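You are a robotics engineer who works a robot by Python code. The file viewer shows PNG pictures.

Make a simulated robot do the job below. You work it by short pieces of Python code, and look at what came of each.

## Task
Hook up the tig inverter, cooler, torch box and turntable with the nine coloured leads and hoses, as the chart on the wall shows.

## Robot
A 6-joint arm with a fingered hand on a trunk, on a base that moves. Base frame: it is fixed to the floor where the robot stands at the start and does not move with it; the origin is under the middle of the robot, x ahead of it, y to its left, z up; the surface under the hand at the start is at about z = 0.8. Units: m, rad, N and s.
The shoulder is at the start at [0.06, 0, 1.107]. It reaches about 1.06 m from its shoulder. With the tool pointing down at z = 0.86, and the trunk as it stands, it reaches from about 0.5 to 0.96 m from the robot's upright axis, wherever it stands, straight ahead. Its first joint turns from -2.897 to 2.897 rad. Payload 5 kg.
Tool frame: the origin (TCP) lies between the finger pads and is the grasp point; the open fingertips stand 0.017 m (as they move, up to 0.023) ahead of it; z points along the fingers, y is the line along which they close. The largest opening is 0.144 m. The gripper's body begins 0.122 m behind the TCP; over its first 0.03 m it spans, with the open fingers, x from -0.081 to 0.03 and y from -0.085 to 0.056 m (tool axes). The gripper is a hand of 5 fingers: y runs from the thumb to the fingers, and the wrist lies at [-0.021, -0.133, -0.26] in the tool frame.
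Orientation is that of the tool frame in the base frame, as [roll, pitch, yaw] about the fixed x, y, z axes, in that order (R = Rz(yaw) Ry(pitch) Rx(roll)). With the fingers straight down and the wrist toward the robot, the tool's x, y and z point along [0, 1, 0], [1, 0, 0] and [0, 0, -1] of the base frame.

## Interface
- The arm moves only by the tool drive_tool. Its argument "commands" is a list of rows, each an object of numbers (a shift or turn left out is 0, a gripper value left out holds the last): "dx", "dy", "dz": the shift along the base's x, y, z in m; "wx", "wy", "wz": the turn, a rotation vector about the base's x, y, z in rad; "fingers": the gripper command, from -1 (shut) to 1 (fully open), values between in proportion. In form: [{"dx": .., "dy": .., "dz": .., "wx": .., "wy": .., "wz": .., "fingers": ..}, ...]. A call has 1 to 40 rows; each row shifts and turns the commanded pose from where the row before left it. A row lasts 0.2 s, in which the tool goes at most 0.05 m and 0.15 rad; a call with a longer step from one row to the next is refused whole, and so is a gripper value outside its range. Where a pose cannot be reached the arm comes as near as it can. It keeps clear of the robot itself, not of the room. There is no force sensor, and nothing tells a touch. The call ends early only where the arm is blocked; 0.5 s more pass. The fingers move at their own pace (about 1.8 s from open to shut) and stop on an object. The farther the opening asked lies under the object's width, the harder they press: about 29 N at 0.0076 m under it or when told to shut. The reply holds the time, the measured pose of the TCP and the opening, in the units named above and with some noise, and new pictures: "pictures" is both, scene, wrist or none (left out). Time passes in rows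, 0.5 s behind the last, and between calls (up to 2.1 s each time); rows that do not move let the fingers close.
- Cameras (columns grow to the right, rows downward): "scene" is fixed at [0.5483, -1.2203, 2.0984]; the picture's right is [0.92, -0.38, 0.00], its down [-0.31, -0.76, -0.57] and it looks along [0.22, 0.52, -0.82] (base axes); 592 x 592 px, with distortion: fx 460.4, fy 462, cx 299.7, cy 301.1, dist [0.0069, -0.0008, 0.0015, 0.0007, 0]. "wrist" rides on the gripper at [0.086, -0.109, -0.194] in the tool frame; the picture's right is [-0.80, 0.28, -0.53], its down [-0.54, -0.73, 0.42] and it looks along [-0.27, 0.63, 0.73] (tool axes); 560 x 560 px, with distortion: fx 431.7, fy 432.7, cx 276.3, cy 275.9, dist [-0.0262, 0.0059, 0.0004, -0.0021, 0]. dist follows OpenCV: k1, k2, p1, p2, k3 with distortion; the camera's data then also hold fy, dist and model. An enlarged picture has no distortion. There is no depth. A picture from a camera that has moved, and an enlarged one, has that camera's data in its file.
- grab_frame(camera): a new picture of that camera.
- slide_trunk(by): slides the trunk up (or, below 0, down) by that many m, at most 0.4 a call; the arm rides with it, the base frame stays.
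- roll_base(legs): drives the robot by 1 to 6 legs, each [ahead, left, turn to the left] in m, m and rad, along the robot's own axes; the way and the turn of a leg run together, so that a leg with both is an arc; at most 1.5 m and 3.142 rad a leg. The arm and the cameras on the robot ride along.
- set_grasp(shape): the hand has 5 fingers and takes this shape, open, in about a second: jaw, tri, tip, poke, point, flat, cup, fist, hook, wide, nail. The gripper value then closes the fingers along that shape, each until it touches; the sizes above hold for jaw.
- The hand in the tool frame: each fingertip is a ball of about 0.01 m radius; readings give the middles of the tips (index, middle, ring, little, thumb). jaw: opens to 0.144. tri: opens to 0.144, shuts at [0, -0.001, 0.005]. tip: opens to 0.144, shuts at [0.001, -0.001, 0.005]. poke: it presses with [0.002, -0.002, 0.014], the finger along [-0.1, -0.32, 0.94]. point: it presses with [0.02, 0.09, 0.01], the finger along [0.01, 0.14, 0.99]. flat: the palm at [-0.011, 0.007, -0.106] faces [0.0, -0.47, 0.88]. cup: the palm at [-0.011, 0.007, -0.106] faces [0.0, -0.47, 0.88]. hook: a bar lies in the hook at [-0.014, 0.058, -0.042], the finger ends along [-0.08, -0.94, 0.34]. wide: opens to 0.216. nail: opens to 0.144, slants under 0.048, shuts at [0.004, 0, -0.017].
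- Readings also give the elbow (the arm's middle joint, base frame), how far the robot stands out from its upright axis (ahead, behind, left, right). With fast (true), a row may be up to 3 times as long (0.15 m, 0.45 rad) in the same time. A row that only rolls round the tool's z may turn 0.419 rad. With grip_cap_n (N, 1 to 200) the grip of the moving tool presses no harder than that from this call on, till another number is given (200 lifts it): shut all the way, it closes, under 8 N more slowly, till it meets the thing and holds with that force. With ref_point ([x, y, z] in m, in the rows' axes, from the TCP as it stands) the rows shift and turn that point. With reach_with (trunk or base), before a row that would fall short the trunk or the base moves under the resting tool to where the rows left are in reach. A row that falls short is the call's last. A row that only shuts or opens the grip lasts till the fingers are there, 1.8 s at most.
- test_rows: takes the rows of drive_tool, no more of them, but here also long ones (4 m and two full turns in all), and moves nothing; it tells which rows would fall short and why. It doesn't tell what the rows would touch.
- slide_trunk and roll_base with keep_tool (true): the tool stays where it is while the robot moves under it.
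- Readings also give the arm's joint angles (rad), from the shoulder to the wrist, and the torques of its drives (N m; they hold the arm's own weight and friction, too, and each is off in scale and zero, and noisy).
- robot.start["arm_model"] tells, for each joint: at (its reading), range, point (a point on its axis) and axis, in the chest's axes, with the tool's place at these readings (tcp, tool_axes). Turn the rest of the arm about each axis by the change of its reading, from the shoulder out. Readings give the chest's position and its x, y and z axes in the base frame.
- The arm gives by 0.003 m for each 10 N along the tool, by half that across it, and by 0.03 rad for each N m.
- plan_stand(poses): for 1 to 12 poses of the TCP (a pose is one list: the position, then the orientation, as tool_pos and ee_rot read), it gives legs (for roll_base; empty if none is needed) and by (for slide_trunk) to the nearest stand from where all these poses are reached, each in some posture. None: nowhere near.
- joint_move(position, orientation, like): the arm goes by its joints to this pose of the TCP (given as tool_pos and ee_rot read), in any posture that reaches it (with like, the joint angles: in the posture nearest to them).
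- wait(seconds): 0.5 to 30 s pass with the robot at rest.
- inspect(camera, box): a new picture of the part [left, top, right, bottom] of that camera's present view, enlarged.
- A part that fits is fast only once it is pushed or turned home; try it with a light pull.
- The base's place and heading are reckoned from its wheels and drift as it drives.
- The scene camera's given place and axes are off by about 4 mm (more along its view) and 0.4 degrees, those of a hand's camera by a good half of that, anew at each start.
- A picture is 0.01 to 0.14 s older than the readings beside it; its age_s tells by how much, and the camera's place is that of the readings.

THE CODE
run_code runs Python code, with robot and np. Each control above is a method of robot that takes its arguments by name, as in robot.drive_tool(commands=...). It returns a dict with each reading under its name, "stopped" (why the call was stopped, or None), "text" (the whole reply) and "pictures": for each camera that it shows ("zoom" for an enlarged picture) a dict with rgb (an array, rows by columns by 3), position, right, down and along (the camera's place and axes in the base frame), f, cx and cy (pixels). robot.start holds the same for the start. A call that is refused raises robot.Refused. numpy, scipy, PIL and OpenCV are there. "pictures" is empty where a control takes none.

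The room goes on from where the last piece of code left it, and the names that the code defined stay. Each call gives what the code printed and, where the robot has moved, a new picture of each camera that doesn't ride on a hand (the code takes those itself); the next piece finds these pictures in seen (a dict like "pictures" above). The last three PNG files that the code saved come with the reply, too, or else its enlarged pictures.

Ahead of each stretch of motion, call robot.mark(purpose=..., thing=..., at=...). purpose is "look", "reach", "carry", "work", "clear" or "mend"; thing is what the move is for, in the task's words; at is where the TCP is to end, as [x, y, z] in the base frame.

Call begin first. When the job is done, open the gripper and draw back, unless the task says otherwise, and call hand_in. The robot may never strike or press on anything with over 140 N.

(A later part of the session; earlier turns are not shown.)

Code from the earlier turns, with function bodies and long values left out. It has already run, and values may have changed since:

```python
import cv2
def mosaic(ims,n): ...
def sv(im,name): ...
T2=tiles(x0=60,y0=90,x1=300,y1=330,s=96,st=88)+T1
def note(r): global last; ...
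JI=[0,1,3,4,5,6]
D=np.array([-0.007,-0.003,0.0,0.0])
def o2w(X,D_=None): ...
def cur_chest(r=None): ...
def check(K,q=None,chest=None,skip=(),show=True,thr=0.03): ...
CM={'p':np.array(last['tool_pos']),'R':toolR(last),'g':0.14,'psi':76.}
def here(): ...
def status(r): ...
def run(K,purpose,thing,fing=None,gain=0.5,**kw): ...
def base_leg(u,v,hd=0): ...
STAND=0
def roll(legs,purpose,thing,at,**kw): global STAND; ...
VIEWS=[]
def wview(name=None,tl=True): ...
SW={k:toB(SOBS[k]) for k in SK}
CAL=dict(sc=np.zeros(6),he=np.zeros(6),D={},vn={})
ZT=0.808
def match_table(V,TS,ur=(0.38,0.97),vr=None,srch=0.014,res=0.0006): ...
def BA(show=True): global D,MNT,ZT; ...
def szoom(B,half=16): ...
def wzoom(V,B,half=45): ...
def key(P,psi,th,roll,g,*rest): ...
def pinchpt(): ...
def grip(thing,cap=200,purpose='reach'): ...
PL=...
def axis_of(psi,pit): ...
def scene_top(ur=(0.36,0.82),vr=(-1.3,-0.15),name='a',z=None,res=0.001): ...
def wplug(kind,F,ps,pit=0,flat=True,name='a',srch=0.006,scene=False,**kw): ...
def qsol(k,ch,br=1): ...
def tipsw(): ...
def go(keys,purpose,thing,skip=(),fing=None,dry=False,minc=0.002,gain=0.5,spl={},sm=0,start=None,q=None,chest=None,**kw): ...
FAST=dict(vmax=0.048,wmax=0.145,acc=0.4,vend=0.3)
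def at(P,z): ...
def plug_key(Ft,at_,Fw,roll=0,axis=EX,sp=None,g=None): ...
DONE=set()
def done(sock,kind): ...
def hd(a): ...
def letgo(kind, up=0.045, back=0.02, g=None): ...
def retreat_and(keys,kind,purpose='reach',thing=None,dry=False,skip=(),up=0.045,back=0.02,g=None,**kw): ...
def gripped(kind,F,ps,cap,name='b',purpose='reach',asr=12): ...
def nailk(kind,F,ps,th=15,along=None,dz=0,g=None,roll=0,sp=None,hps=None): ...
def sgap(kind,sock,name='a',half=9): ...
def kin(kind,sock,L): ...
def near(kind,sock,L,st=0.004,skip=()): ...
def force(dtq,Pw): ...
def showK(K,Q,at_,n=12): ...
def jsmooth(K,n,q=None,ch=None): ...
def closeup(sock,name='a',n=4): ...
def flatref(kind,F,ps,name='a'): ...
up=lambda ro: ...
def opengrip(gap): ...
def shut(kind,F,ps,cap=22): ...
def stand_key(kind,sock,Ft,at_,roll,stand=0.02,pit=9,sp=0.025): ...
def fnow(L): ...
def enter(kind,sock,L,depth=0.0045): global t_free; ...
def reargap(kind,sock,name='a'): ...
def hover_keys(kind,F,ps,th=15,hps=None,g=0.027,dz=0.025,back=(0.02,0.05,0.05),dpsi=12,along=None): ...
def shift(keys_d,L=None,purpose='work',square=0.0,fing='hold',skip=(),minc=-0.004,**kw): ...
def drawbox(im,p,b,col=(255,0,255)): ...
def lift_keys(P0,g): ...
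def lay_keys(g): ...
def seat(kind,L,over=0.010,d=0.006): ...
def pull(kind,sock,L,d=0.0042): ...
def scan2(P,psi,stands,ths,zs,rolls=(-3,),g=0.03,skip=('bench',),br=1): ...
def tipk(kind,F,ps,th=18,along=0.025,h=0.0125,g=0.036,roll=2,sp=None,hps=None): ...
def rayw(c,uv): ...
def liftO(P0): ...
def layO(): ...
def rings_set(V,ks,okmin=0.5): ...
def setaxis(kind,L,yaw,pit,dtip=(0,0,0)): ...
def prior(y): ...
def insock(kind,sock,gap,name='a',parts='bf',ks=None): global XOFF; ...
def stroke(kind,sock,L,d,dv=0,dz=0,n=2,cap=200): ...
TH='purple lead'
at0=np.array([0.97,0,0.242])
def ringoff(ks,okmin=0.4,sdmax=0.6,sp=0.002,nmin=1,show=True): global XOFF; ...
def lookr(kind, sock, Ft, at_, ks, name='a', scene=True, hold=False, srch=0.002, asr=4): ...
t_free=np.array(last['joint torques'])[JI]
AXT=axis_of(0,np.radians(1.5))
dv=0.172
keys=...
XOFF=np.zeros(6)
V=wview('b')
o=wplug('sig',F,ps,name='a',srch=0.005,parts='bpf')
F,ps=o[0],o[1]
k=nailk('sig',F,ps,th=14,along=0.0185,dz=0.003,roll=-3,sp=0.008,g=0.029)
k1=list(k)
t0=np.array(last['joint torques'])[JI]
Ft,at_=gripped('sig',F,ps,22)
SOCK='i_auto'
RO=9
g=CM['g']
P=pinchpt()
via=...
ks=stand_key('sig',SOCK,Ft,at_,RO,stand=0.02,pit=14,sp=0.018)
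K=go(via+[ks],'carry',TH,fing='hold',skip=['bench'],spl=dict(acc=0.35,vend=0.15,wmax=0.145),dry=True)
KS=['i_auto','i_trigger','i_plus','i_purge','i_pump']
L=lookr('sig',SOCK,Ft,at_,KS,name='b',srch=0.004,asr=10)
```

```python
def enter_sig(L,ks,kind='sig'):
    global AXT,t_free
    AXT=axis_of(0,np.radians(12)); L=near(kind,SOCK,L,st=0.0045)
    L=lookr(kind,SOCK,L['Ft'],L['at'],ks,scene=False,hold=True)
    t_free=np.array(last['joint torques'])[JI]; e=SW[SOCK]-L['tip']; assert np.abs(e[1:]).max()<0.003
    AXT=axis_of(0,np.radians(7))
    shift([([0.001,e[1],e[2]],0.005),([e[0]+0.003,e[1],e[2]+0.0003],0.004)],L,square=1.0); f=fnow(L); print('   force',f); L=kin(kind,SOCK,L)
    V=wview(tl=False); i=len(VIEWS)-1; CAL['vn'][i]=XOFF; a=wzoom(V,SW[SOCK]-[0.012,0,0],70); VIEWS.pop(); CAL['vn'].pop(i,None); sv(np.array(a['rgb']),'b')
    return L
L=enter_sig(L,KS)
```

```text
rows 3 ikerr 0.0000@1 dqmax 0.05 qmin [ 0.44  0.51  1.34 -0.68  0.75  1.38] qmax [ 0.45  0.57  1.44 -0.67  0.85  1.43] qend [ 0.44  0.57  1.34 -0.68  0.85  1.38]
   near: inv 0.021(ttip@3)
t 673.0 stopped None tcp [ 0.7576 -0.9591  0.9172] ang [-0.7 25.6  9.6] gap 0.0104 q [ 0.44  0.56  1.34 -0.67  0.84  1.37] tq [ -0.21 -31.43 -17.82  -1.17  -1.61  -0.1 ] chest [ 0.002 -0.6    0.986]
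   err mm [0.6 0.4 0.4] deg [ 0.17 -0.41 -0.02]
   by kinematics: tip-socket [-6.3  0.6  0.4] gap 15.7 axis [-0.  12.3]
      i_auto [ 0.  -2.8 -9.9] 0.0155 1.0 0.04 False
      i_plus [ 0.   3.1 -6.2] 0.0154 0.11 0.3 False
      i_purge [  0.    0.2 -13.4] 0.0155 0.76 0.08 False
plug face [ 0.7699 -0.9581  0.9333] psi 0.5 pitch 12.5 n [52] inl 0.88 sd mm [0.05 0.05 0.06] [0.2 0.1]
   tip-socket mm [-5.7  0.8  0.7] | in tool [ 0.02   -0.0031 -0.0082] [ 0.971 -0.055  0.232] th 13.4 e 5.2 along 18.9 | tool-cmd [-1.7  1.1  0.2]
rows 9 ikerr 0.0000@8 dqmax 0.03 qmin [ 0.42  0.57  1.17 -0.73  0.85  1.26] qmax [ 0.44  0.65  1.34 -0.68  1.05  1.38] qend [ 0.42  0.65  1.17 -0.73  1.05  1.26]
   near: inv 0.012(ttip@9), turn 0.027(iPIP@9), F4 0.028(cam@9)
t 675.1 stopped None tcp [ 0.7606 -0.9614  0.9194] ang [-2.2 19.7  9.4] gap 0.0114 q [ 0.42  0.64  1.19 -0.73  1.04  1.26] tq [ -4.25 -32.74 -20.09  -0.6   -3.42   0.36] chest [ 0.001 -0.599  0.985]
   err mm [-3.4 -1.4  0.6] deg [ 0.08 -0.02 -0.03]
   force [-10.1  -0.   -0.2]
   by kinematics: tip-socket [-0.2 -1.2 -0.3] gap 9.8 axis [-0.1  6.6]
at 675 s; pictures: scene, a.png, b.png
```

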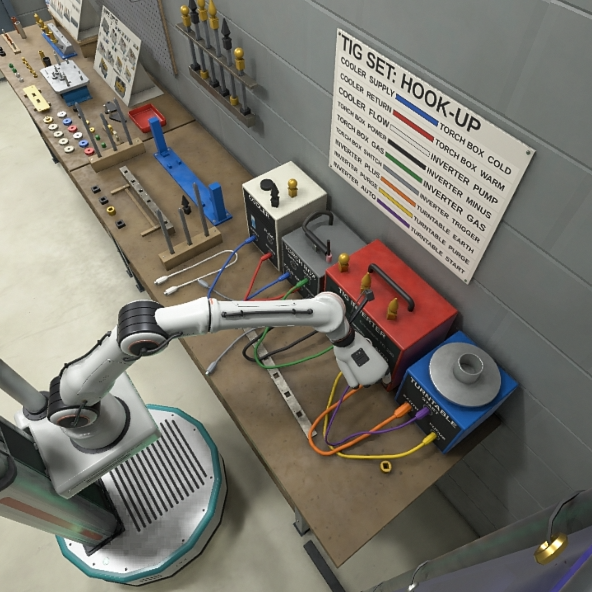

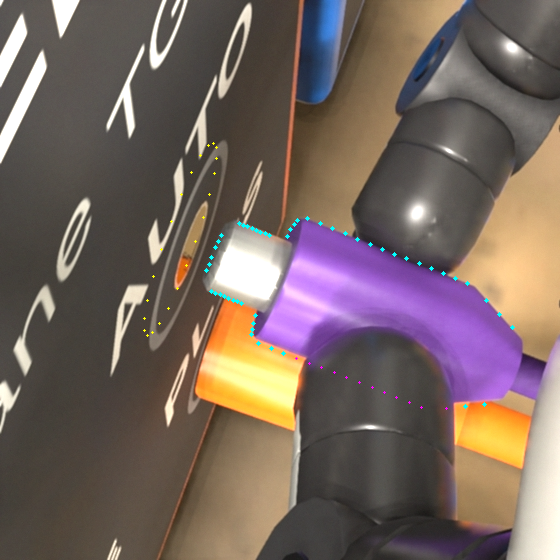

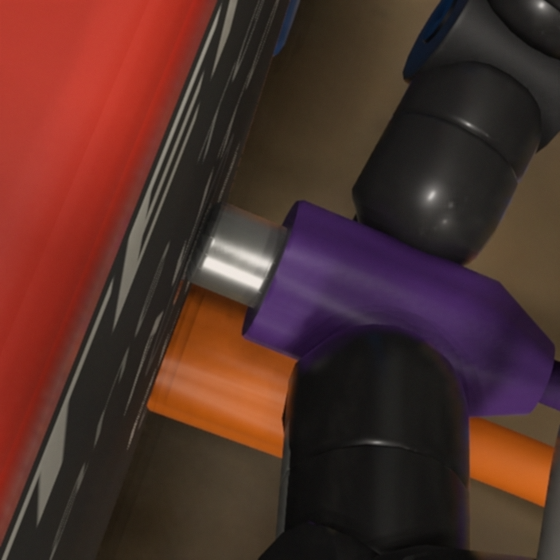

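```python
shift([([-0.0045,0.0002,0],0.004),([-0.0045,0.0012,0],0.003),([-0.0008,0.0012,0],0.003)],purpose='mend'); print('   force',fnow(L)); L=kin('sig',SOCK,L)
V=wview(tl=False); i=len(VIEWS)-1; CAL['vn'][i]=XOFF; a=wzoom(V,SW[SOCK]-[0.012,0,0],70); VIEWS.pop(); CAL['vn'].pop(i,None); sv(np.array(a['rgb']),'b')
```

```text
rows 3 ikerr 0.0000@3 dqmax 0.02 qmin [ 0.42  0.64  1.17 -0.74  1.04  1.26] qmax [ 0.42  0.66  1.19 -0.73  1.05  1.27] qend [ 0.42  0.65  1.18 -0.74  1.05  1.27]
   near: inv 0.012(ttip@0), turn 0.027(iPIP@0), F4 0.028(cam@0)
t 676.0 stopped None tcp [ 0.7628 -0.9586  0.9185] ang [-2.  19.9  9.3] gap 0.0113 q [ 0.42  0.64  1.19 -0.73  1.04  1.27] tq [ -0.59 -32.37 -18.55  -1.39  -2.03   0.13] chest [ 0.003 -0.599  0.984]
   err mm [-0.4  0.3 -0.3] deg [ 0.   -0.24  0.12]
   force [-1.8  1.  -0.7]
   by kinematics: tip-socket [ 1.7  1.1 -0.3] gap 7.9 axis [0.1 6.8]
at 676 s; pictures: scene, b.png
```

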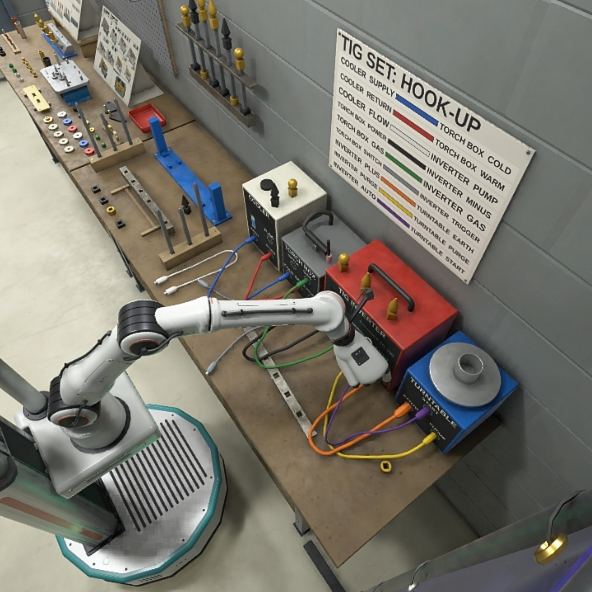

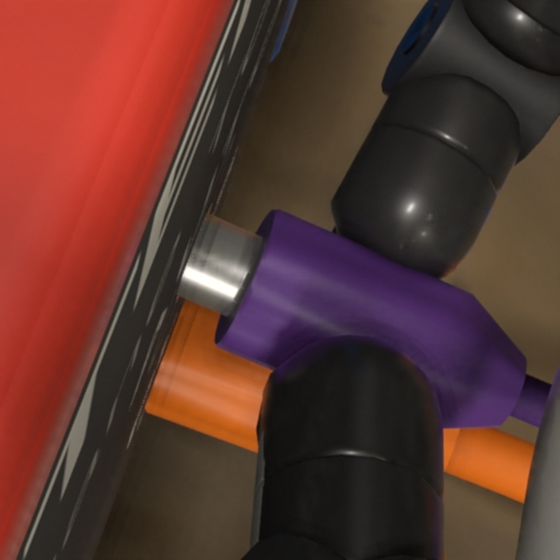

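```python
AXT=axis_of(0,np.radians(2))
shift([([0.003,-0.0003,0.0002],0.004)],L,square=1.0); f=fnow(L); print('   force',f); L=kin('sig',SOCK,L)
assert L['tip'][0]-SW[SOCK][0]>0.0028
L=stroke('sig',SOCK,L,SW[SOCK][0]-L['F'][0]+0.011,0.0005,0.0,cap=200); reargap('sig',SOCK,'a')
V=wview(tl=False); i=len(VIEWS)-1; CAL['vn'][i]=XOFF; a=wzoom(V,SW[SOCK]-[0.02,0,0],80); VIEWS.pop(); CAL['vn'].pop(i,None); sv(np.array(a['rgb']),'b')
```

```text
rows 8 ikerr 0.0000@0 dqmax 0.02 qmin [ 0.4   0.64  1.04 -0.79  1.05  1.16] qmax [ 0.42  0.72  1.18 -0.73  1.22  1.27] qend [ 0.4   0.72  1.04 -0.79  1.22  1.16]
   near: inv 0.009(ttip@8), F4 0.017(cam@8), turn 0.024(iPIP@8), F3 0.026(cam@8)
t 677.8 stopped None tcp [ 0.7633 -0.9583  0.9201] ang [-2.9 15.   9.2] gap 0.0109 q [ 0.41  0.71  1.05 -0.78  1.21  1.16] tq [ -0.93 -33.36 -19.33  -1.24  -2.49   0.3 ] chest [ 0.003 -0.599  0.984]
   err mm [-1.7  0.8 -1.1] deg [ 0.08 -0.2   0.13]
   force [-3.9  1.3 -1.5]
   by kinematics: tip-socket [ 3.9  1.4 -0.6] gap 5.7 axis [0. 2.]
rows 0 ikerr 0.0000@0 dqmax 0.00 qmin [ 0.39  0.78  0.94 -0.8   1.27  1.13] qmax [ 0.39  0.78  0.94 -0.8   1.27  1.13] qend [ 0.39  0.78  0.94 -0.8   1.27  1.13]
   near: inv -0.007(ttip@0)
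t 678.7 stopped None tcp [ 0.7769 -0.9615  0.9232] ang [-3.4 15.2  9.1] gap 0.0103 q [ 0.4   0.76  0.96 -0.79  1.26  1.14] tq [ -5.2  -32.5  -19.72  -0.1   -4.29   0.47] chest [ 0.001 -0.599  0.983]
   err mm [-4.8 -2.9  2. ] deg [ 0.   -0.42 -0.46]
   tips world [array([ 0.7764, -0.9781,  0.9374]), array([ 0.7708, -0.9465,  0.9443])] [0.0048, 0.0141, -0.0159] [-0.0019, -0.0178, -0.0197]
   force [-15.2   0.9   1.4]
   by kinematics: tip-socket [17.  -1.7  2. ] gap -7.4 axis [-0.5  2.2]
at 679 s; pictures: scene, a.png, b.png
```

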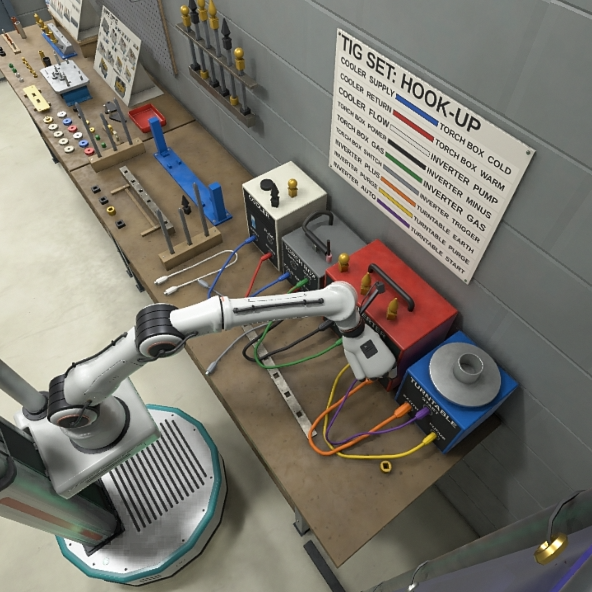

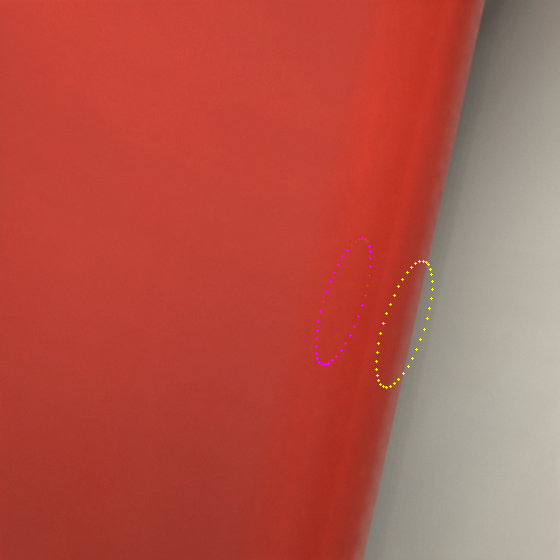

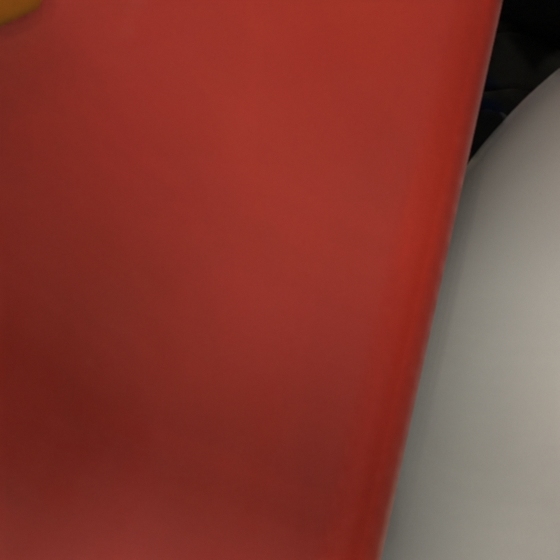

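```python
S=SW[SOCK]; m=PL['sig']; k=np.array(here()); ka=k.copy(); ka[:3]=o2w(last['tool_pos'])+[-0.002,0.001,-0.001]; ka[6]=0.030
run(np.array([k,ka,ka,ka]),'work',TH,gain=0.0)
als=m['Lb']+0.45*m['Lt']+0.004; nrm=np.array([0,-np.sin(np.radians(9)),np.cos(np.radians(9))]); tg=S+[-0.0015-als,0,0]+0.002*nrm
go([key(tg+[0.012,0,0.003],-2,24,9,0.030,0.012),key(tg,0,32,9,0.026,0.007)],'work',TH,gain=0.3,spl=dict(acc=0.3,vend=0.1),minc=-0.006); tipsw()
im=sgap('sig',SOCK,'b',half=12); L=insock('sig',SOCK,0.0015,ks=['i_trigger','i_plus','i_purge','i_auto'],parts='bf')
```

```text
t 679.7 stopped None tcp [ 0.7738 -0.9608  0.922 ] ang [-2.8 14.9  9.1] gap 0.027 q [ 0.4   0.75  0.98 -0.79  1.24  1.14] tq [  0.04 -34.72 -17.14  -1.51  -1.45  -0.06] chest [ 0.004 -0.599  0.984]
   err mm [-1.1 -0.2 -0.2] deg [-0.02 -0.13  0.16]
rows 12 ikerr 0.0000@0 dqmax 0.07 qmin [ 0.4   0.49  0.98 -0.79  0.64  1.14] qmax [ 0.45  0.75  1.49 -0.67  1.25  1.54] qend [ 0.45  0.49  1.49 -0.67  0.64  1.54]
   near: inv -0.001(ttip@0), F4 0.013(cam@0), turn 0.014(iPIP@0), F3 0.025(cam@0)
t 682.5 stopped None tcp [ 0.7528 -0.9574  0.9213] ang [ 0.1 31.8  8.8] gap 0.0273 q [ 0.46  0.49  1.49 -0.67  0.65  1.52] tq [ -0.46 -29.65 -17.8   -0.99  -1.73  -0.14] chest [ 0.003 -0.599  0.984]
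   err mm [-0.5 -0.8  0.9] deg [-0.18  0.18  0.1 ]
   tips world [array([ 0.7467, -0.9841,  0.9334]), array([ 0.7471, -0.9356,  0.9415])] [0.0033, 0.0246, -0.0169] [0.0039, -0.0246, -0.0171]
   scene gap i_auto 0.8 mm
      i_plus [ 0.  -0.9 -1.1] 0.0149 0.47 0.39 True
      i_purge [ 0.  -0.5 -1.1] 0.0149 0.78 0.04 True
      i_auto [ 0.  -0.9 -1. ] 0.0149 0.72 0.03 True
   rings ['i_plus', 'i_purge', 'i_auto'] shift [-0.7  1.2 -0.4] res 0.2
plug face [ 0.7847 -0.9591  0.9344] psi 1.7 pitch 2.0 n [42, 34] inl 1.00 sd mm [0.06 0.06 0.16] [0.2 0.6]
   face-socket [-0.3 -0.2 -0.3] axis off pinch [-1.9  2.4  3.4] along 39.4 pinch-socket [-39.9   0.4   2.6]
at 683 s; pictures: scene, b.png, a.png
```

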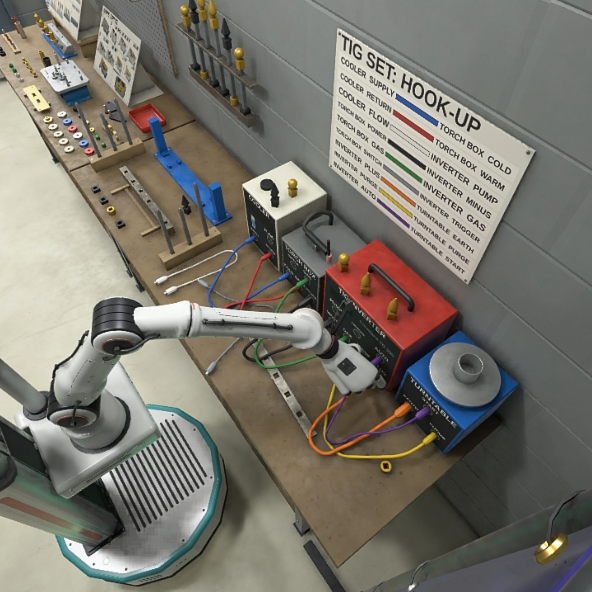

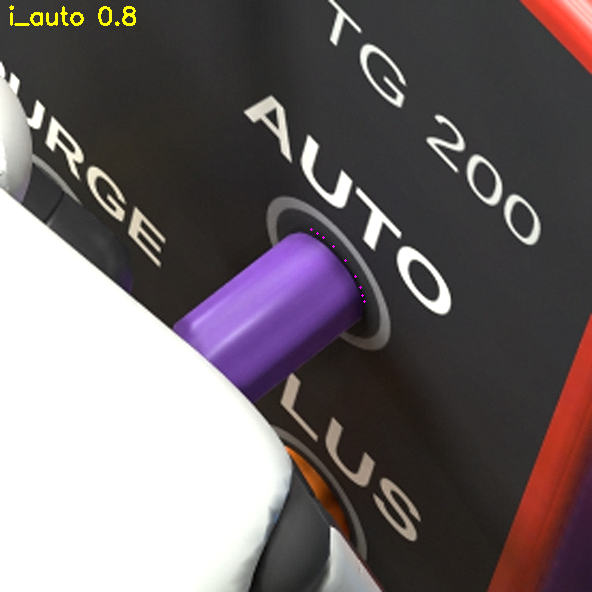

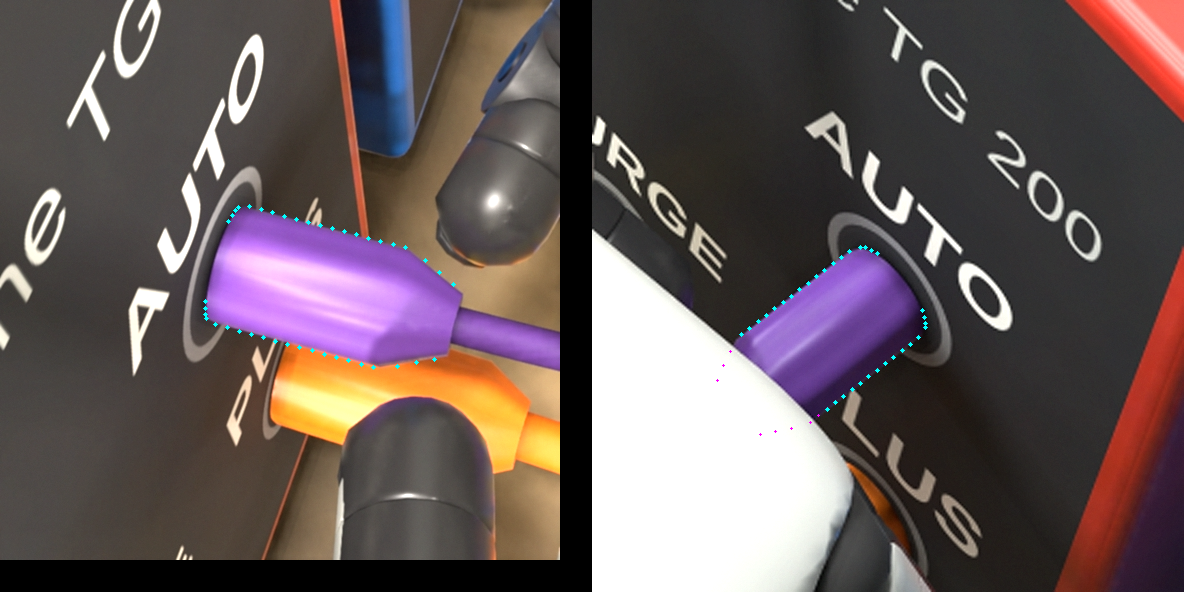

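```python
t_free=np.array(last['joint torques'])[JI]
shift([([0.002,-0.0008,-0.002],0.004)],fing=None); grip(TH,cap=20,purpose='work'); tipsw(); CM['g']=0.012
ims=[sgap('sig',SOCK,None,half=8)]
L=stroke('sig',SOCK,L,0.010,0.0005,0.0,cap=22); ims.append(sgap('sig',SOCK,None,half=8))
L=pull('sig',SOCK,L,d=0.0035); ims.append(sgap('sig',SOCK,None,half=8)); tipsw()
ims.append(sgap('sig','u_start',None,half=8))
sv(mosaic(ims,2),'a')
```

```text
rows 1 ikerr 0.0000@0 dqmax 0.01 qmin [ 0.45  0.49  1.48 -0.68  0.64  1.54] qmax [ 0.45  0.5   1.49 -0.68  0.64  1.54] qend [ 0.45  0.5   1.48 -0.68  0.64  1.54]
   near: inv 0.025(itip@1)
t 683.0 stopped None tcp [ 0.7548 -0.9575  0.9177] ang [ 0.2 31.7  9. ] gap 0.0275 q [ 0.46  0.5   1.48 -0.67  0.65  1.52] tq [  0.   -30.64 -17.47  -1.03  -1.84  -0.07] chest [ 0.003 -0.599  0.984]
   err mm [-0.3  0.1 -0.9] deg [0.08 0.22 0.19]
t 684.7 stopped None tcp [ 0.7544 -0.9576  0.9172] ang [ 0.2 31.7  9. ] gap 0.0057 q [ 0.46  0.5   1.48 -0.67  0.65  1.53] tq [ -1.32 -31.28 -19.45  -0.97  -2.2    0.02] chest [ 0.003 -0.599  0.984]
   tips [0.0051, 0.0119, -0.0161] [0.003, -0.0153, -0.0178]
   tips world [array([ 0.7503, -0.972 ,  0.9315]), array([ 0.7475, -0.9452,  0.9361])] [0.0051, 0.0119, -0.0161] [0.003, -0.0153, -0.0178]
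   scene gap i_auto 0.7 mm
rows 0 ikerr 0.0000@0 dqmax 0.00 qmin [ 0.45  0.52  1.45 -0.68  0.66  1.54] qmax [ 0.45  0.52  1.45 -0.68  0.66  1.54] qend [ 0.45  0.52  1.45 -0.68  0.66  1.54]
   near: 
t 685.6 stopped None tcp [ 0.7555 -0.9592  0.9178] ang [-0.5 32.3  9.5] gap 0.0052 q [ 0.46  0.51  1.47 -0.67  0.65  1.54] tq [ -7.91 -32.93 -26.2   -0.19  -6.37   0.62] chest [ 0.001 -0.599  0.983]
   err mm [-9.6 -2.  -0.8] deg [ 0.51 -0.4  -0.54]
   tips world [array([ 0.7516, -0.9741,  0.9321]), array([ 0.7472, -0.9469,  0.9354])] [0.0056, 0.0124, -0.016] [0.0011, -0.0149, -0.0175]
   force [-24.    1.2  -2.3]
   by kinematics: tip-socket [12.3 -2.3 -2.7] gap -2.6 axis [1.  2.5]
   scene gap i_auto 0.3 mm
rows 3 ikerr 0.0000@0 dqmax 0.02 qmin [ 0.44  0.5   1.44 -0.68  0.64  1.53] qmax [ 0.45  0.53  1.49 -0.68  0.67  1.54] qend [ 0.45  0.5   1.49 -0.68  0.64  1.54]
   near: inv 0.015(itip@0)
t 686.5 stopped None tcp [ 0.7538 -0.9575  0.917 ] ang [-0.2 32.   9.1] gap 0.0033 q [ 0.46  0.5   1.49 -0.68  0.64  1.54] tq [ -1.15 -31.09 -18.24  -0.87  -1.65  -0.21] chest [ 0.003 -0.599  0.984]
   err mm [ 1.7 -0.4 -1.6] deg [ 0.2  -0.08 -0.23]
   force [ 2.4 -2.  -2.1]
   by kinematics: tip-socket [10.3 -0.1 -4.4] gap -0.7 axis [1.4 2.2]
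   scene gap i_auto 0.2 mm
   tips world [array([ 0.7511, -0.9717,  0.9307]), array([ 0.7478, -0.946 ,  0.9343])] [0.0062, 0.0119, -0.0148] [0.003, -0.0141, -0.0161]
   scene gap u_start 1.4 mm
at 686 s; pictures: scene, a.png
```

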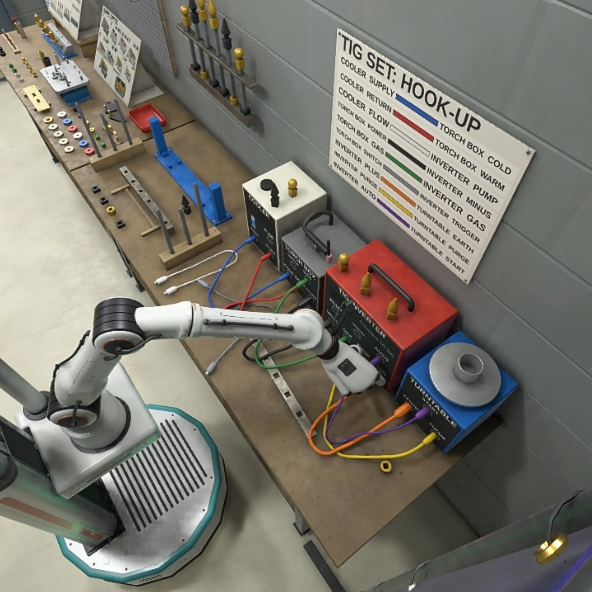

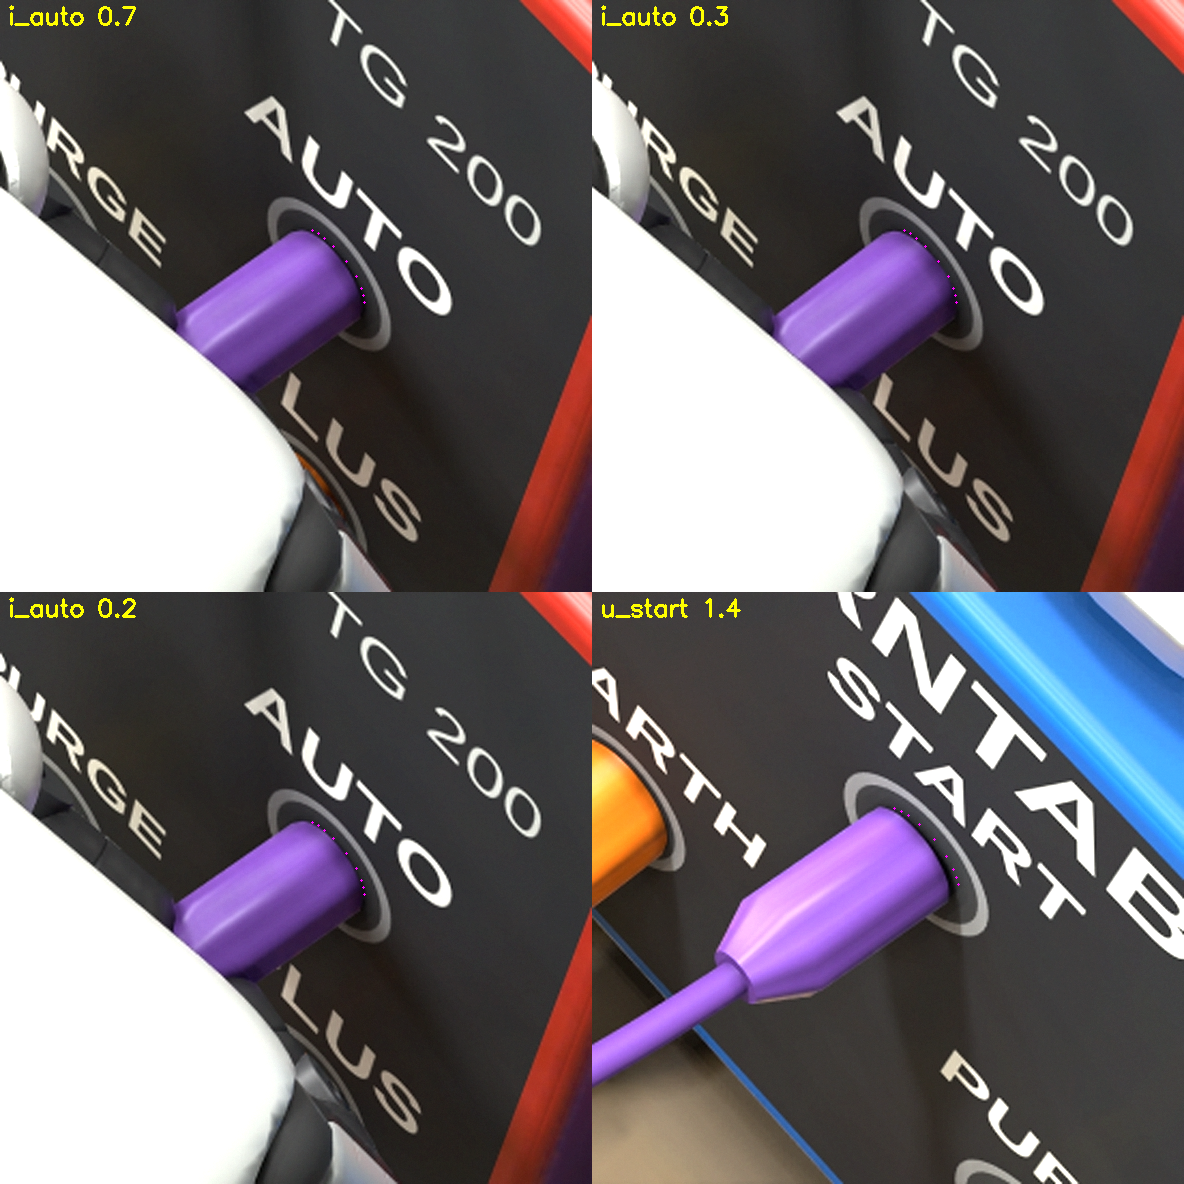

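```python
done('i_auto','sig')
KIND={'c_supply':'hose','t_cold':'hose','c_return':'hose','t_warm':'hose','t_gas':'hose','i_gas':'hose','i_purge':'hose','u_purge':'hose','t_power':'pow','i_minus':'pow','i_plus':'pow','u_earth':'pow','u_start':'sig','i_auto':'sig','t_switch':'sig','i_trigger':'sig','c_flow':'sig','i_pump':'sig'}
def allgaps(name='a',ks=None):
    ims=[cv2.resize(sgap(KIND[k],k,None,half=8)[146:446,146:446],(300,300)) for k in (ks or [k for k in KIND if k in DONE])]
    for im,k in zip(ims,(ks or [k for k in KIND if k in DONE])): cv2.putText(im,k,(5,18),0,0.6,(255,255,0),2)
    sv(mosaic(ims,5),name)
allgaps()
S=SW['u_start']; g=0.027
for ro in (-3,2,6):
    tg=S+[-0.001-als,0,0.0005]; k=np.array(key(tg,0,32,ro,g)); print(ro,end=' '); check([k],q=qsol(k,cur_chest()),skip=['P_u_start'])
```

```text
scene gap c_supply 0.4 mm
   scene gap t_cold 0.7 mm
   scene gap c_return 0.2 mm
   scene gap t_warm 12.4 mm
   scene gap t_gas 0.5 mm
   scene gap i_gas 0.6 mm
   scene gap i_purge 7.4 mm
   scene gap u_purge 0.3 mm
   scene gap t_power -0.9 mm
   scene gap i_minus 7.4 mm
   scene gap i_plus 4.6 mm
   scene gap u_earth 0.0 mm
   scene gap u_start 1.5 mm
   scene gap i_auto 0.3 mm
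-3 rows 0 ikerr 0.0000@0 dqmax 0.00 qmin [ 0.65  0.74  1.17 -0.74  0.54  1.4 ] qmax [ 0.65  0.74  1.17 -0.74  0.54  1.4 ] qend [ 0.65  0.74  1.17 -0.74  0.54  1.4 ]
   near: turn 0.027(itip@0)
2 rows 0 ikerr 0.0000@0 dqmax 0.00 qmin [ 0.67  0.76  1.09 -0.55  0.62  1.21] qmax [ 0.67  0.76  1.09 -0.55  0.62  1.21] qend [ 0.67  0.76  1.09 -0.55  0.62  1.21]
   near: turn 0.027(itip@0)
6 rows 0 ikerr 0.0000@0 dqmax 0.00 qmin [ 0.68  0.79  1.03 -0.44  0.7   1.09] qmax [ 0.68  0.79  1.03 -0.44  0.7   1.09] qend [ 0.68  0.79  1.03 -0.44  0.7   1.09]
   near: turn 0.027(itip@0)
at 686 s; pictures: a.png
```

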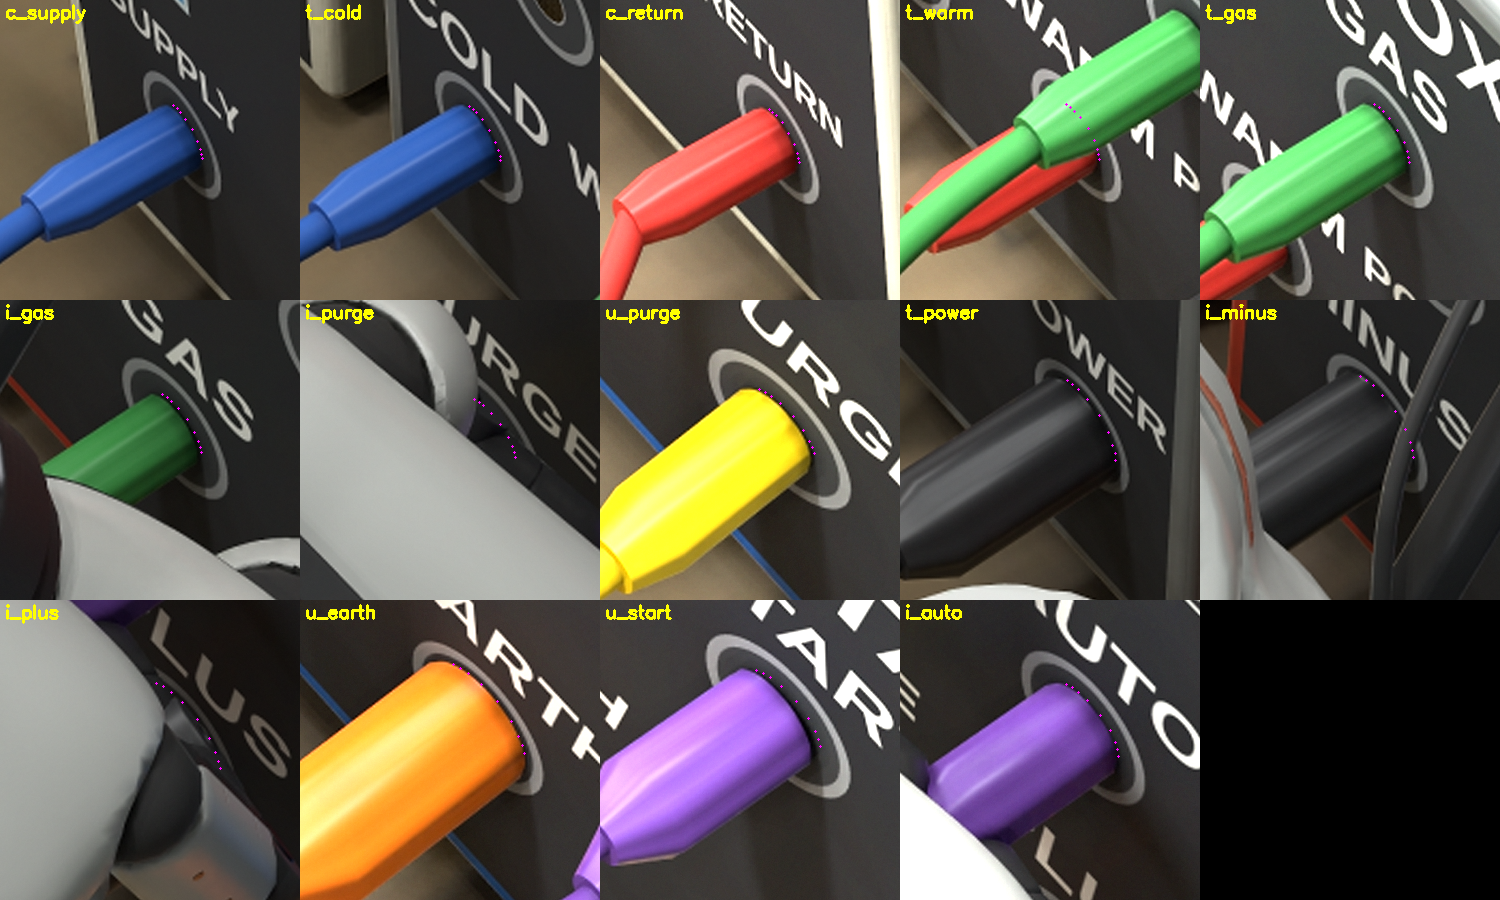

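```python
g=0.026; tg=S+[-0.0012-als,0,0.0003]
k,k2=letgo('sig',0.032,0.004,g); run(np.array([here(),k,k,k]),'clear',TH,gain=0.5)
SOCK='u_start'
go([list(k2)+[0.025],key(tg+[-0.012,0.05,0.052],0,32,5,g),key(tg+[-0.003,0.001,0.028],0,32,3,g,0.018),key(tg,0,32,3,g,0.007)],'mend',TH,skip=['P_i_auto','P_u_start'],spl=dict(acc=0.35,vend=0.12),gain=0.3); tipsw()
L=insock('sig',SOCK,0.0012,ks=['u_start','u_earth','u_purge'],parts='bf')
```

```text
t 687.5 stopped None tcp [ 0.7535 -0.9576  0.9168] ang [-0.  31.9  9. ] gap 0.0267 q [ 0.46  0.5   1.49 -0.67  0.64  1.54] tq [ -0.06 -29.6  -16.93  -0.99  -1.83  -0.11] chest [ 0.004 -0.601  0.985]
   err mm [-0.2 -0.1 -0.2] deg [ 0.06  0.05 -0.04]
rows 13 ikerr 0.0000@0 dqmax 0.09 qmin [ 0.45  0.47  1.07 -0.68  0.64  1.14] qmax [ 0.67  0.77  1.5  -0.51  0.71  1.55] qend [ 0.67  0.77  1.09 -0.52  0.64  1.18]
   near: inv 0.027(itip@0), turn 0.027(itip@13)
t 690.5 stopped None tcp [ 0.7526 -1.1429  0.9188] ang [ 0.  32.2  3.5] gap 0.0277 q [ 0.67  0.77  1.07 -0.5   0.64  1.16] tq [ -0.49 -35.45 -18.2   -0.88  -2.3   -0.09] chest [ 0.004 -0.601  0.985]
   err mm [-1.  -0.1  0.3] deg [ 0.47 -0.15  0.02]
   tips world [array([ 0.7471, -1.1677,  0.9325]), array([ 0.7455, -1.1185,  0.9367])] [0.0034, 0.0239, -0.0158] [0.0027, -0.0254, -0.0177]
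      u_start [ 0.   0.2 -0.9] 0.0148 0.71 0.03 True
      u_earth [ 0.   0.2 -1.9] 0.015 0.61 0.17 True
      u_purge [ 0.  -0.5 -1.2] 0.0144 0.6 0.48 True
   rings ['u_start', 'u_earth', 'u_purge'] shift [-0.3  0.5 -0.8] res 0.8
plug face [ 0.7843 -1.1433  0.9341] psi -3.6 pitch 1.3 n [42, 35] inl 0.96 sd mm [0.06 0.07 0.18] [0.3 0.6]
   face-socket [-0.7  0.4 -0.6] axis off pinch [-0.2 -2.6  0.7] along 37.8 pinch-socket [-38.5   0.1  -0.9]
at 691 s; pictures: scene, a.png
```

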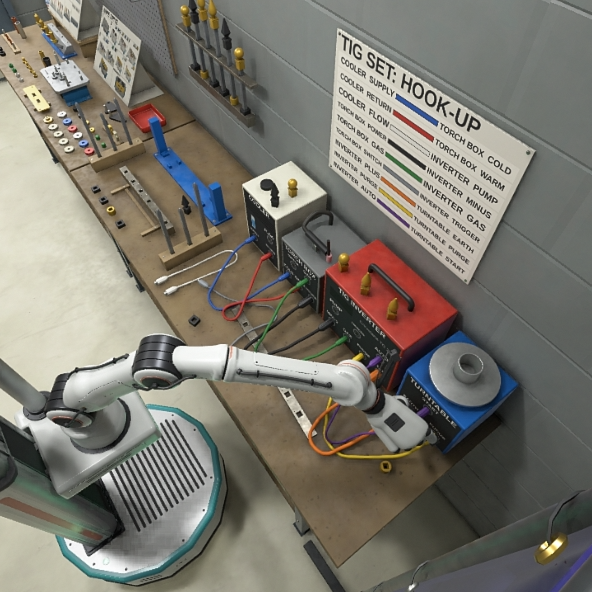

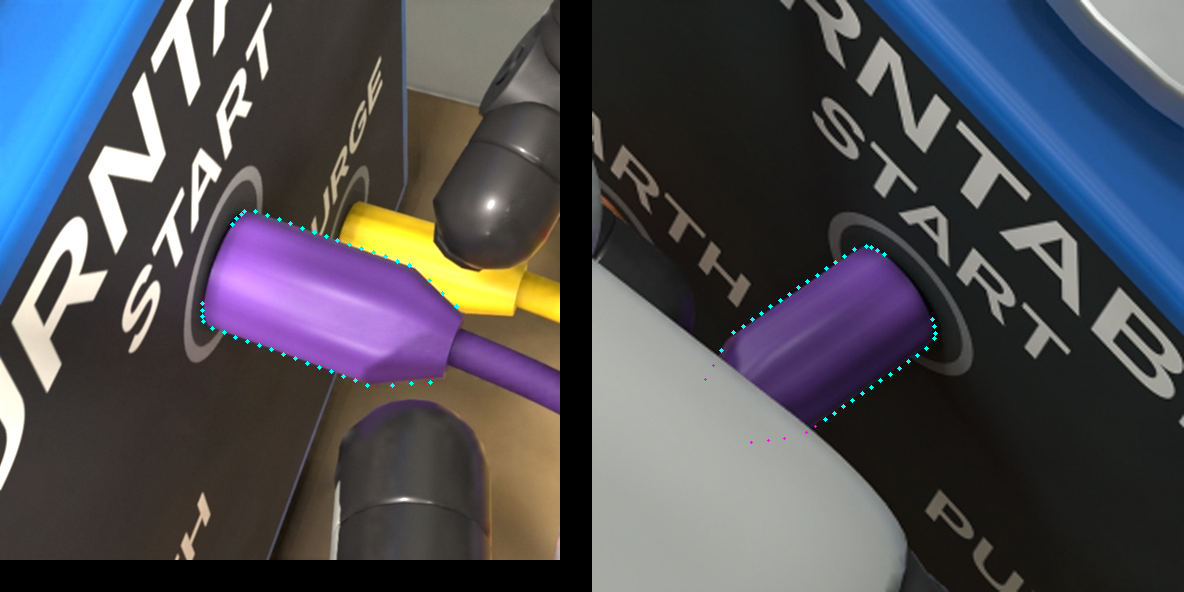

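```python
t_free=np.array(last['joint torques'])[JI]
grip(TH,cap=20,purpose='mend'); tipsw(); CM['g']=0.012
L=stroke('sig',SOCK,L,0.011,0.0015,0.0,cap=22); ims=[sgap('sig',SOCK,None,half=8)]
k=np.array(here()); ka=k.copy(); ka[:3]=o2w(last['tool_pos'])+[-0.001,0.001,0]; kb=ka.copy(); kb[6]=0.026
run(np.array([k,ka,kb,kb,kb]),'clear',TH,gain=0.3); ims.append(sgap('sig',SOCK,None,half=8)); sv(mosaic(ims,2),'a')
T=scene_top((0.3,0.9),(-1.35,-0.2),'b')
```

```text
t 692.4 stopped None tcp [ 0.7522 -1.1432  0.9187] ang [-0.  32.3  3.4] gap 0.0059 q [ 0.67  0.77  1.07 -0.51  0.64  1.17] tq [ -1.62 -36.49 -19.23  -0.55  -2.5   -0.06] chest [ 0.003 -0.6    0.985]
   tips [0.0049, 0.0109, -0.0156] [0.0031, -0.0172, -0.0176]
   tips world [array([ 0.748 , -1.155 ,  0.9338]), array([ 0.7454, -1.127 ,  0.9362])] [0.0049, 0.0109, -0.0156] [0.0031, -0.0172, -0.0176]
rows 0 ikerr 0.0000@0 dqmax 0.00 qmin [ 0.66  0.8   1.03 -0.53  0.67  1.18] qmax [ 0.66  0.8   1.03 -0.53  0.67  1.18] qend [ 0.66  0.8   1.03 -0.53  0.67  1.18]
   near: P_u_start -0.006(itip@0)
t 693.3 stopped None tcp [ 0.7553 -1.1462  0.9192] ang [-0.4 32.4  3.5] gap 0.0056 q [ 0.67  0.79  1.04 -0.51  0.66  1.17] tq [-12.05 -36.5  -22.43   1.34  -5.11   0.43] chest [ 0.001 -0.6    0.985]
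   err mm [-9.  -4.9  0.6] deg [ 0.37 -0.34 -0.47]
   tips world [array([ 0.7512, -1.1597,  0.9344]), array([ 0.7467, -1.1309,  0.936 ])] [0.0052, 0.0125, -0.0157] [0.0011, -0.0163, -0.018]
   force [-20.4  -1.3  -0.3]
   by kinematics: tip-socket [11.2 -3.2  0.7] gap -1.6 axis [-4.1  1.5]
   scene gap u_start 0.0 mm
t 695.0 stopped None tcp [ 0.7544 -1.1461  0.9194] ang [ 0.1 32.3  3.3] gap 0.028 q [ 0.68  0.78  1.06 -0.5   0.65  1.16] tq [ -0.05 -35.42 -18.41  -0.8   -2.23  -0.11] chest [ 0.002 -0.599  0.983]
   err mm [ 0.1 -0.9  0.2] deg [ 0.13 -0.21  0.07]
   scene gap u_start 0.0 mm
at 695 s; pictures: scene, a.png, b.png
```

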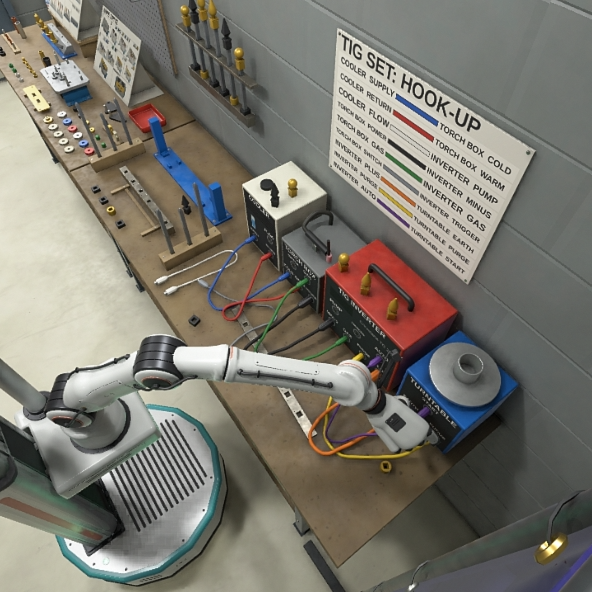

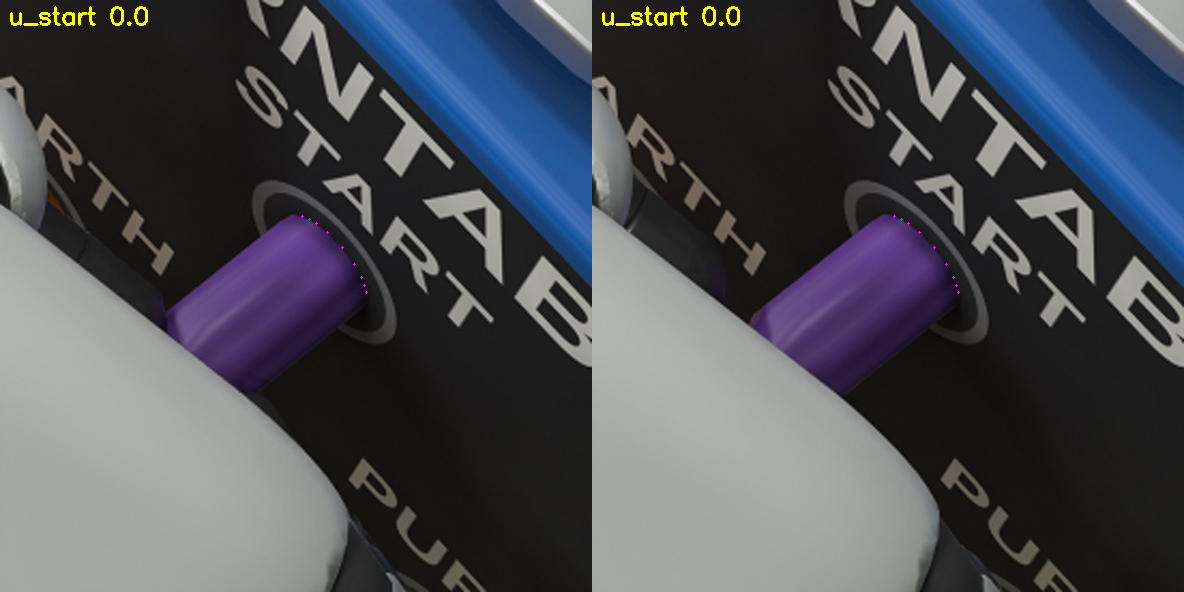

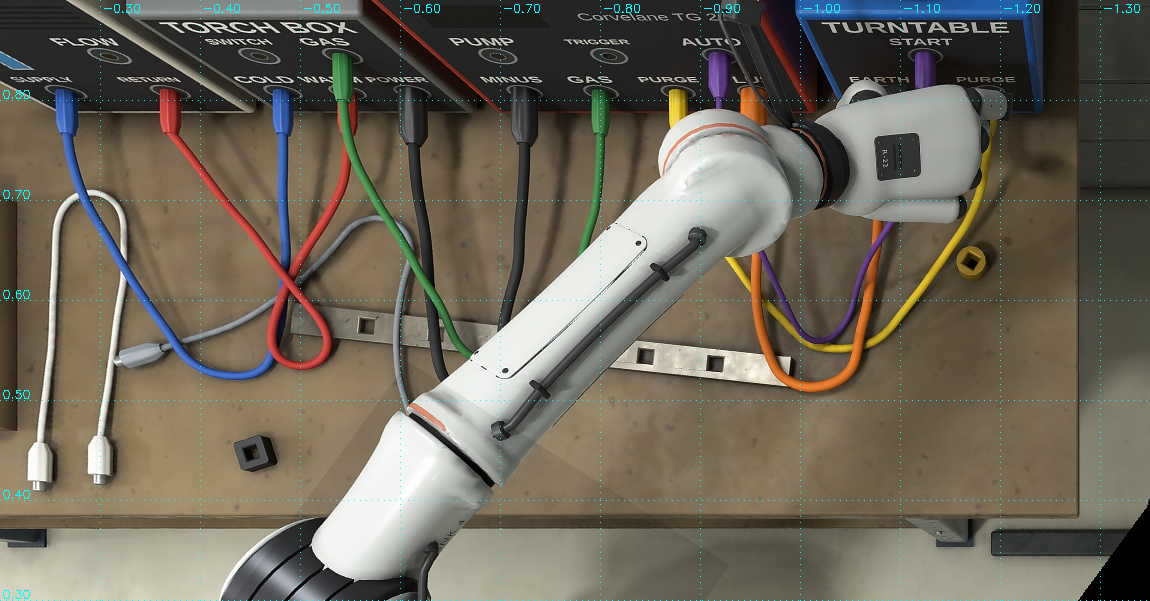

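```python
TH='grey lead'; g=0.029; SV=-0.355; dv=SV+0.60; F=np.array([0.396,-0.640,ZT+0.0097]); ps=-160; Pp=at(F-0.018*hd(ps),0.0145)
k,k2=letgo('sig',0.035,0.012,g)
keys=[list(k2)+[0.025],key([0.66,-1.11,1.0],-22,20,2,g),key([0.54,-1.02,0.975],-75,12,-2,g),key([0.45,-0.93,0.92],-128,12,-3,g),key(Pp+[0,-dv,0.06],ps,14,-3,g)]
K=go(keys,'reach',TH,skip=['P_u_start'],spl=FAST,dry=True); showK(K,go.Q,at0,n=10)
go(keys,'reach',TH,skip=['P_u_start'],spl=FAST)
roll([base_leg(0.005,SV+0.003,0)],'reach',TH,np.array(here()[:3])+[0,dv,0]); XOFF=np.zeros(6)
D[1]+=0.003; CAL['D'][STAND]=D.copy()
V=wview('b'); match_table(V,T2,srch=0.012,vr=(-0.7,0.0)); 
a=szoom([0.40,-0.64,0.81],14); sv(np.array(a['rgb']),'a')
```

```text
rows 23 ikerr 0.0000@7 dqmax 0.18 qmin [ 0.48  0.6   1.02 -1.46  0.65  1.12] qmax [ 0.68  0.78  1.45 -0.5   2.65  2.92] qend [ 0.68  0.6   1.45 -0.65  2.27  2.92]
   near: turn 0.026(itip@0)
      [ 0.754 -1.145  0.919] [ 0. 32.  3.] pin [ 0.95 -0.02  0.31] [ 0.67  0.78  1.05 -0.51  0.65  1.16]
      [ 0.736 -1.145  0.956] [-2. 31.  3.] pin [ 0.95 -0.05  0.29] [ 0.68  0.72  1.07 -0.55  0.74  1.15]
      [ 0.688 -1.122  0.973] [-15.  24.   2.] pin [ 0.95 -0.26  0.17] [ 0.61  0.64  1.11 -0.87  1.05  1.36]
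      [ 0.644 -1.097  0.978] [-30.  19.   1.] pin [ 0.86 -0.5   0.08] [ 0.54  0.62  1.11 -1.08  1.39  1.47]
      [ 0.607 -1.07   0.971] [-46.  16.   0.] pin [ 0.69 -0.72  0.04] [ 0.5   0.64  1.09 -1.22  1.7   1.58]
      [ 0.571 -1.043  0.963] [-62.  14.  -1.] pin [ 0.47 -0.88  0.  ] [ 0.48  0.68  1.05 -1.33  2.    1.63]
      [ 0.539 -1.016  0.952] [-78.  13.  -2.] pin [ 0.22 -0.98 -0.02] [ 0.48  0.71  1.02 -1.42  2.28  1.67]
      [ 0.508 -0.989  0.938] [-93.  12.  -2.] pin [-0.06 -1.   -0.03] [ 0.5   0.73  1.02 -1.46  2.51  1.74]
      [ 0.481 -0.962  0.922] [-109.   12.   -3.] pin [-0.33 -0.94 -0.03] [ 0.53  0.72  1.08 -1.41  2.63  1.89]
      [ 0.455 -0.935  0.904] [-125.   12.   -3.] pin [-0.58 -0.82 -0.03] [ 0.58  0.69  1.17 -1.24  2.62  2.16]
      [ 0.433 -0.909  0.883] [-141.   13.   -3.] pin [-0.78 -0.63 -0.02] [ 0.62  0.66  1.29 -0.98  2.49  2.51]
      [ 0.416 -0.885  0.862] [-156.   14.   -3.] pin [-0.91 -0.41 -0.  ] [ 0.67  0.61  1.41 -0.72  2.32  2.84]
      [ 0.411 -0.878  0.857] [-160.   14.   -3.] pin [-0.94 -0.34 -0.  ] [ 0.68  0.6   1.45 -0.65  2.27  2.92]
rows 23 ikerr 0.0000@7 dqmax 0.18 qmin [ 0.48  0.6   1.02 -1.46  0.65  1.12] qmax [ 0.68  0.78  1.45 -0.5   2.65  2.92] qend [ 0.68  0.6   1.45 -0.65  2.27  2.92]
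   near: turn 0.026(itip@0)
t 700.0 stopped None tcp [ 0.4103 -0.8796  0.857 ] ang [-159.9   14.2   -3.2] gap 0.0293 q [ 0.69  0.61  1.44 -0.66  2.28  2.91] tq [  0.15 -27.37 -12.43   0.67   1.82  -0.06] chest [ 0.001 -0.599  0.983]
   err mm [-1.  -1.1  0.2] deg [0.13 0.23 0.06]
t 702.0 stopped None tcp [ 0.412  -0.6362  0.8568] ang [-160.6   14.1   -3.2] gap 0.0293 q [ 0.69  0.61  1.44 -0.65  2.28  2.91] tq [  0.11 -26.77 -12.69   0.54   1.69  -0.09] chest [ 0.005 -0.353  0.984]
[0.0802, -0.3515, 0.235]
few 0
at 702 s; pictures: scene, b.png, a.png
```

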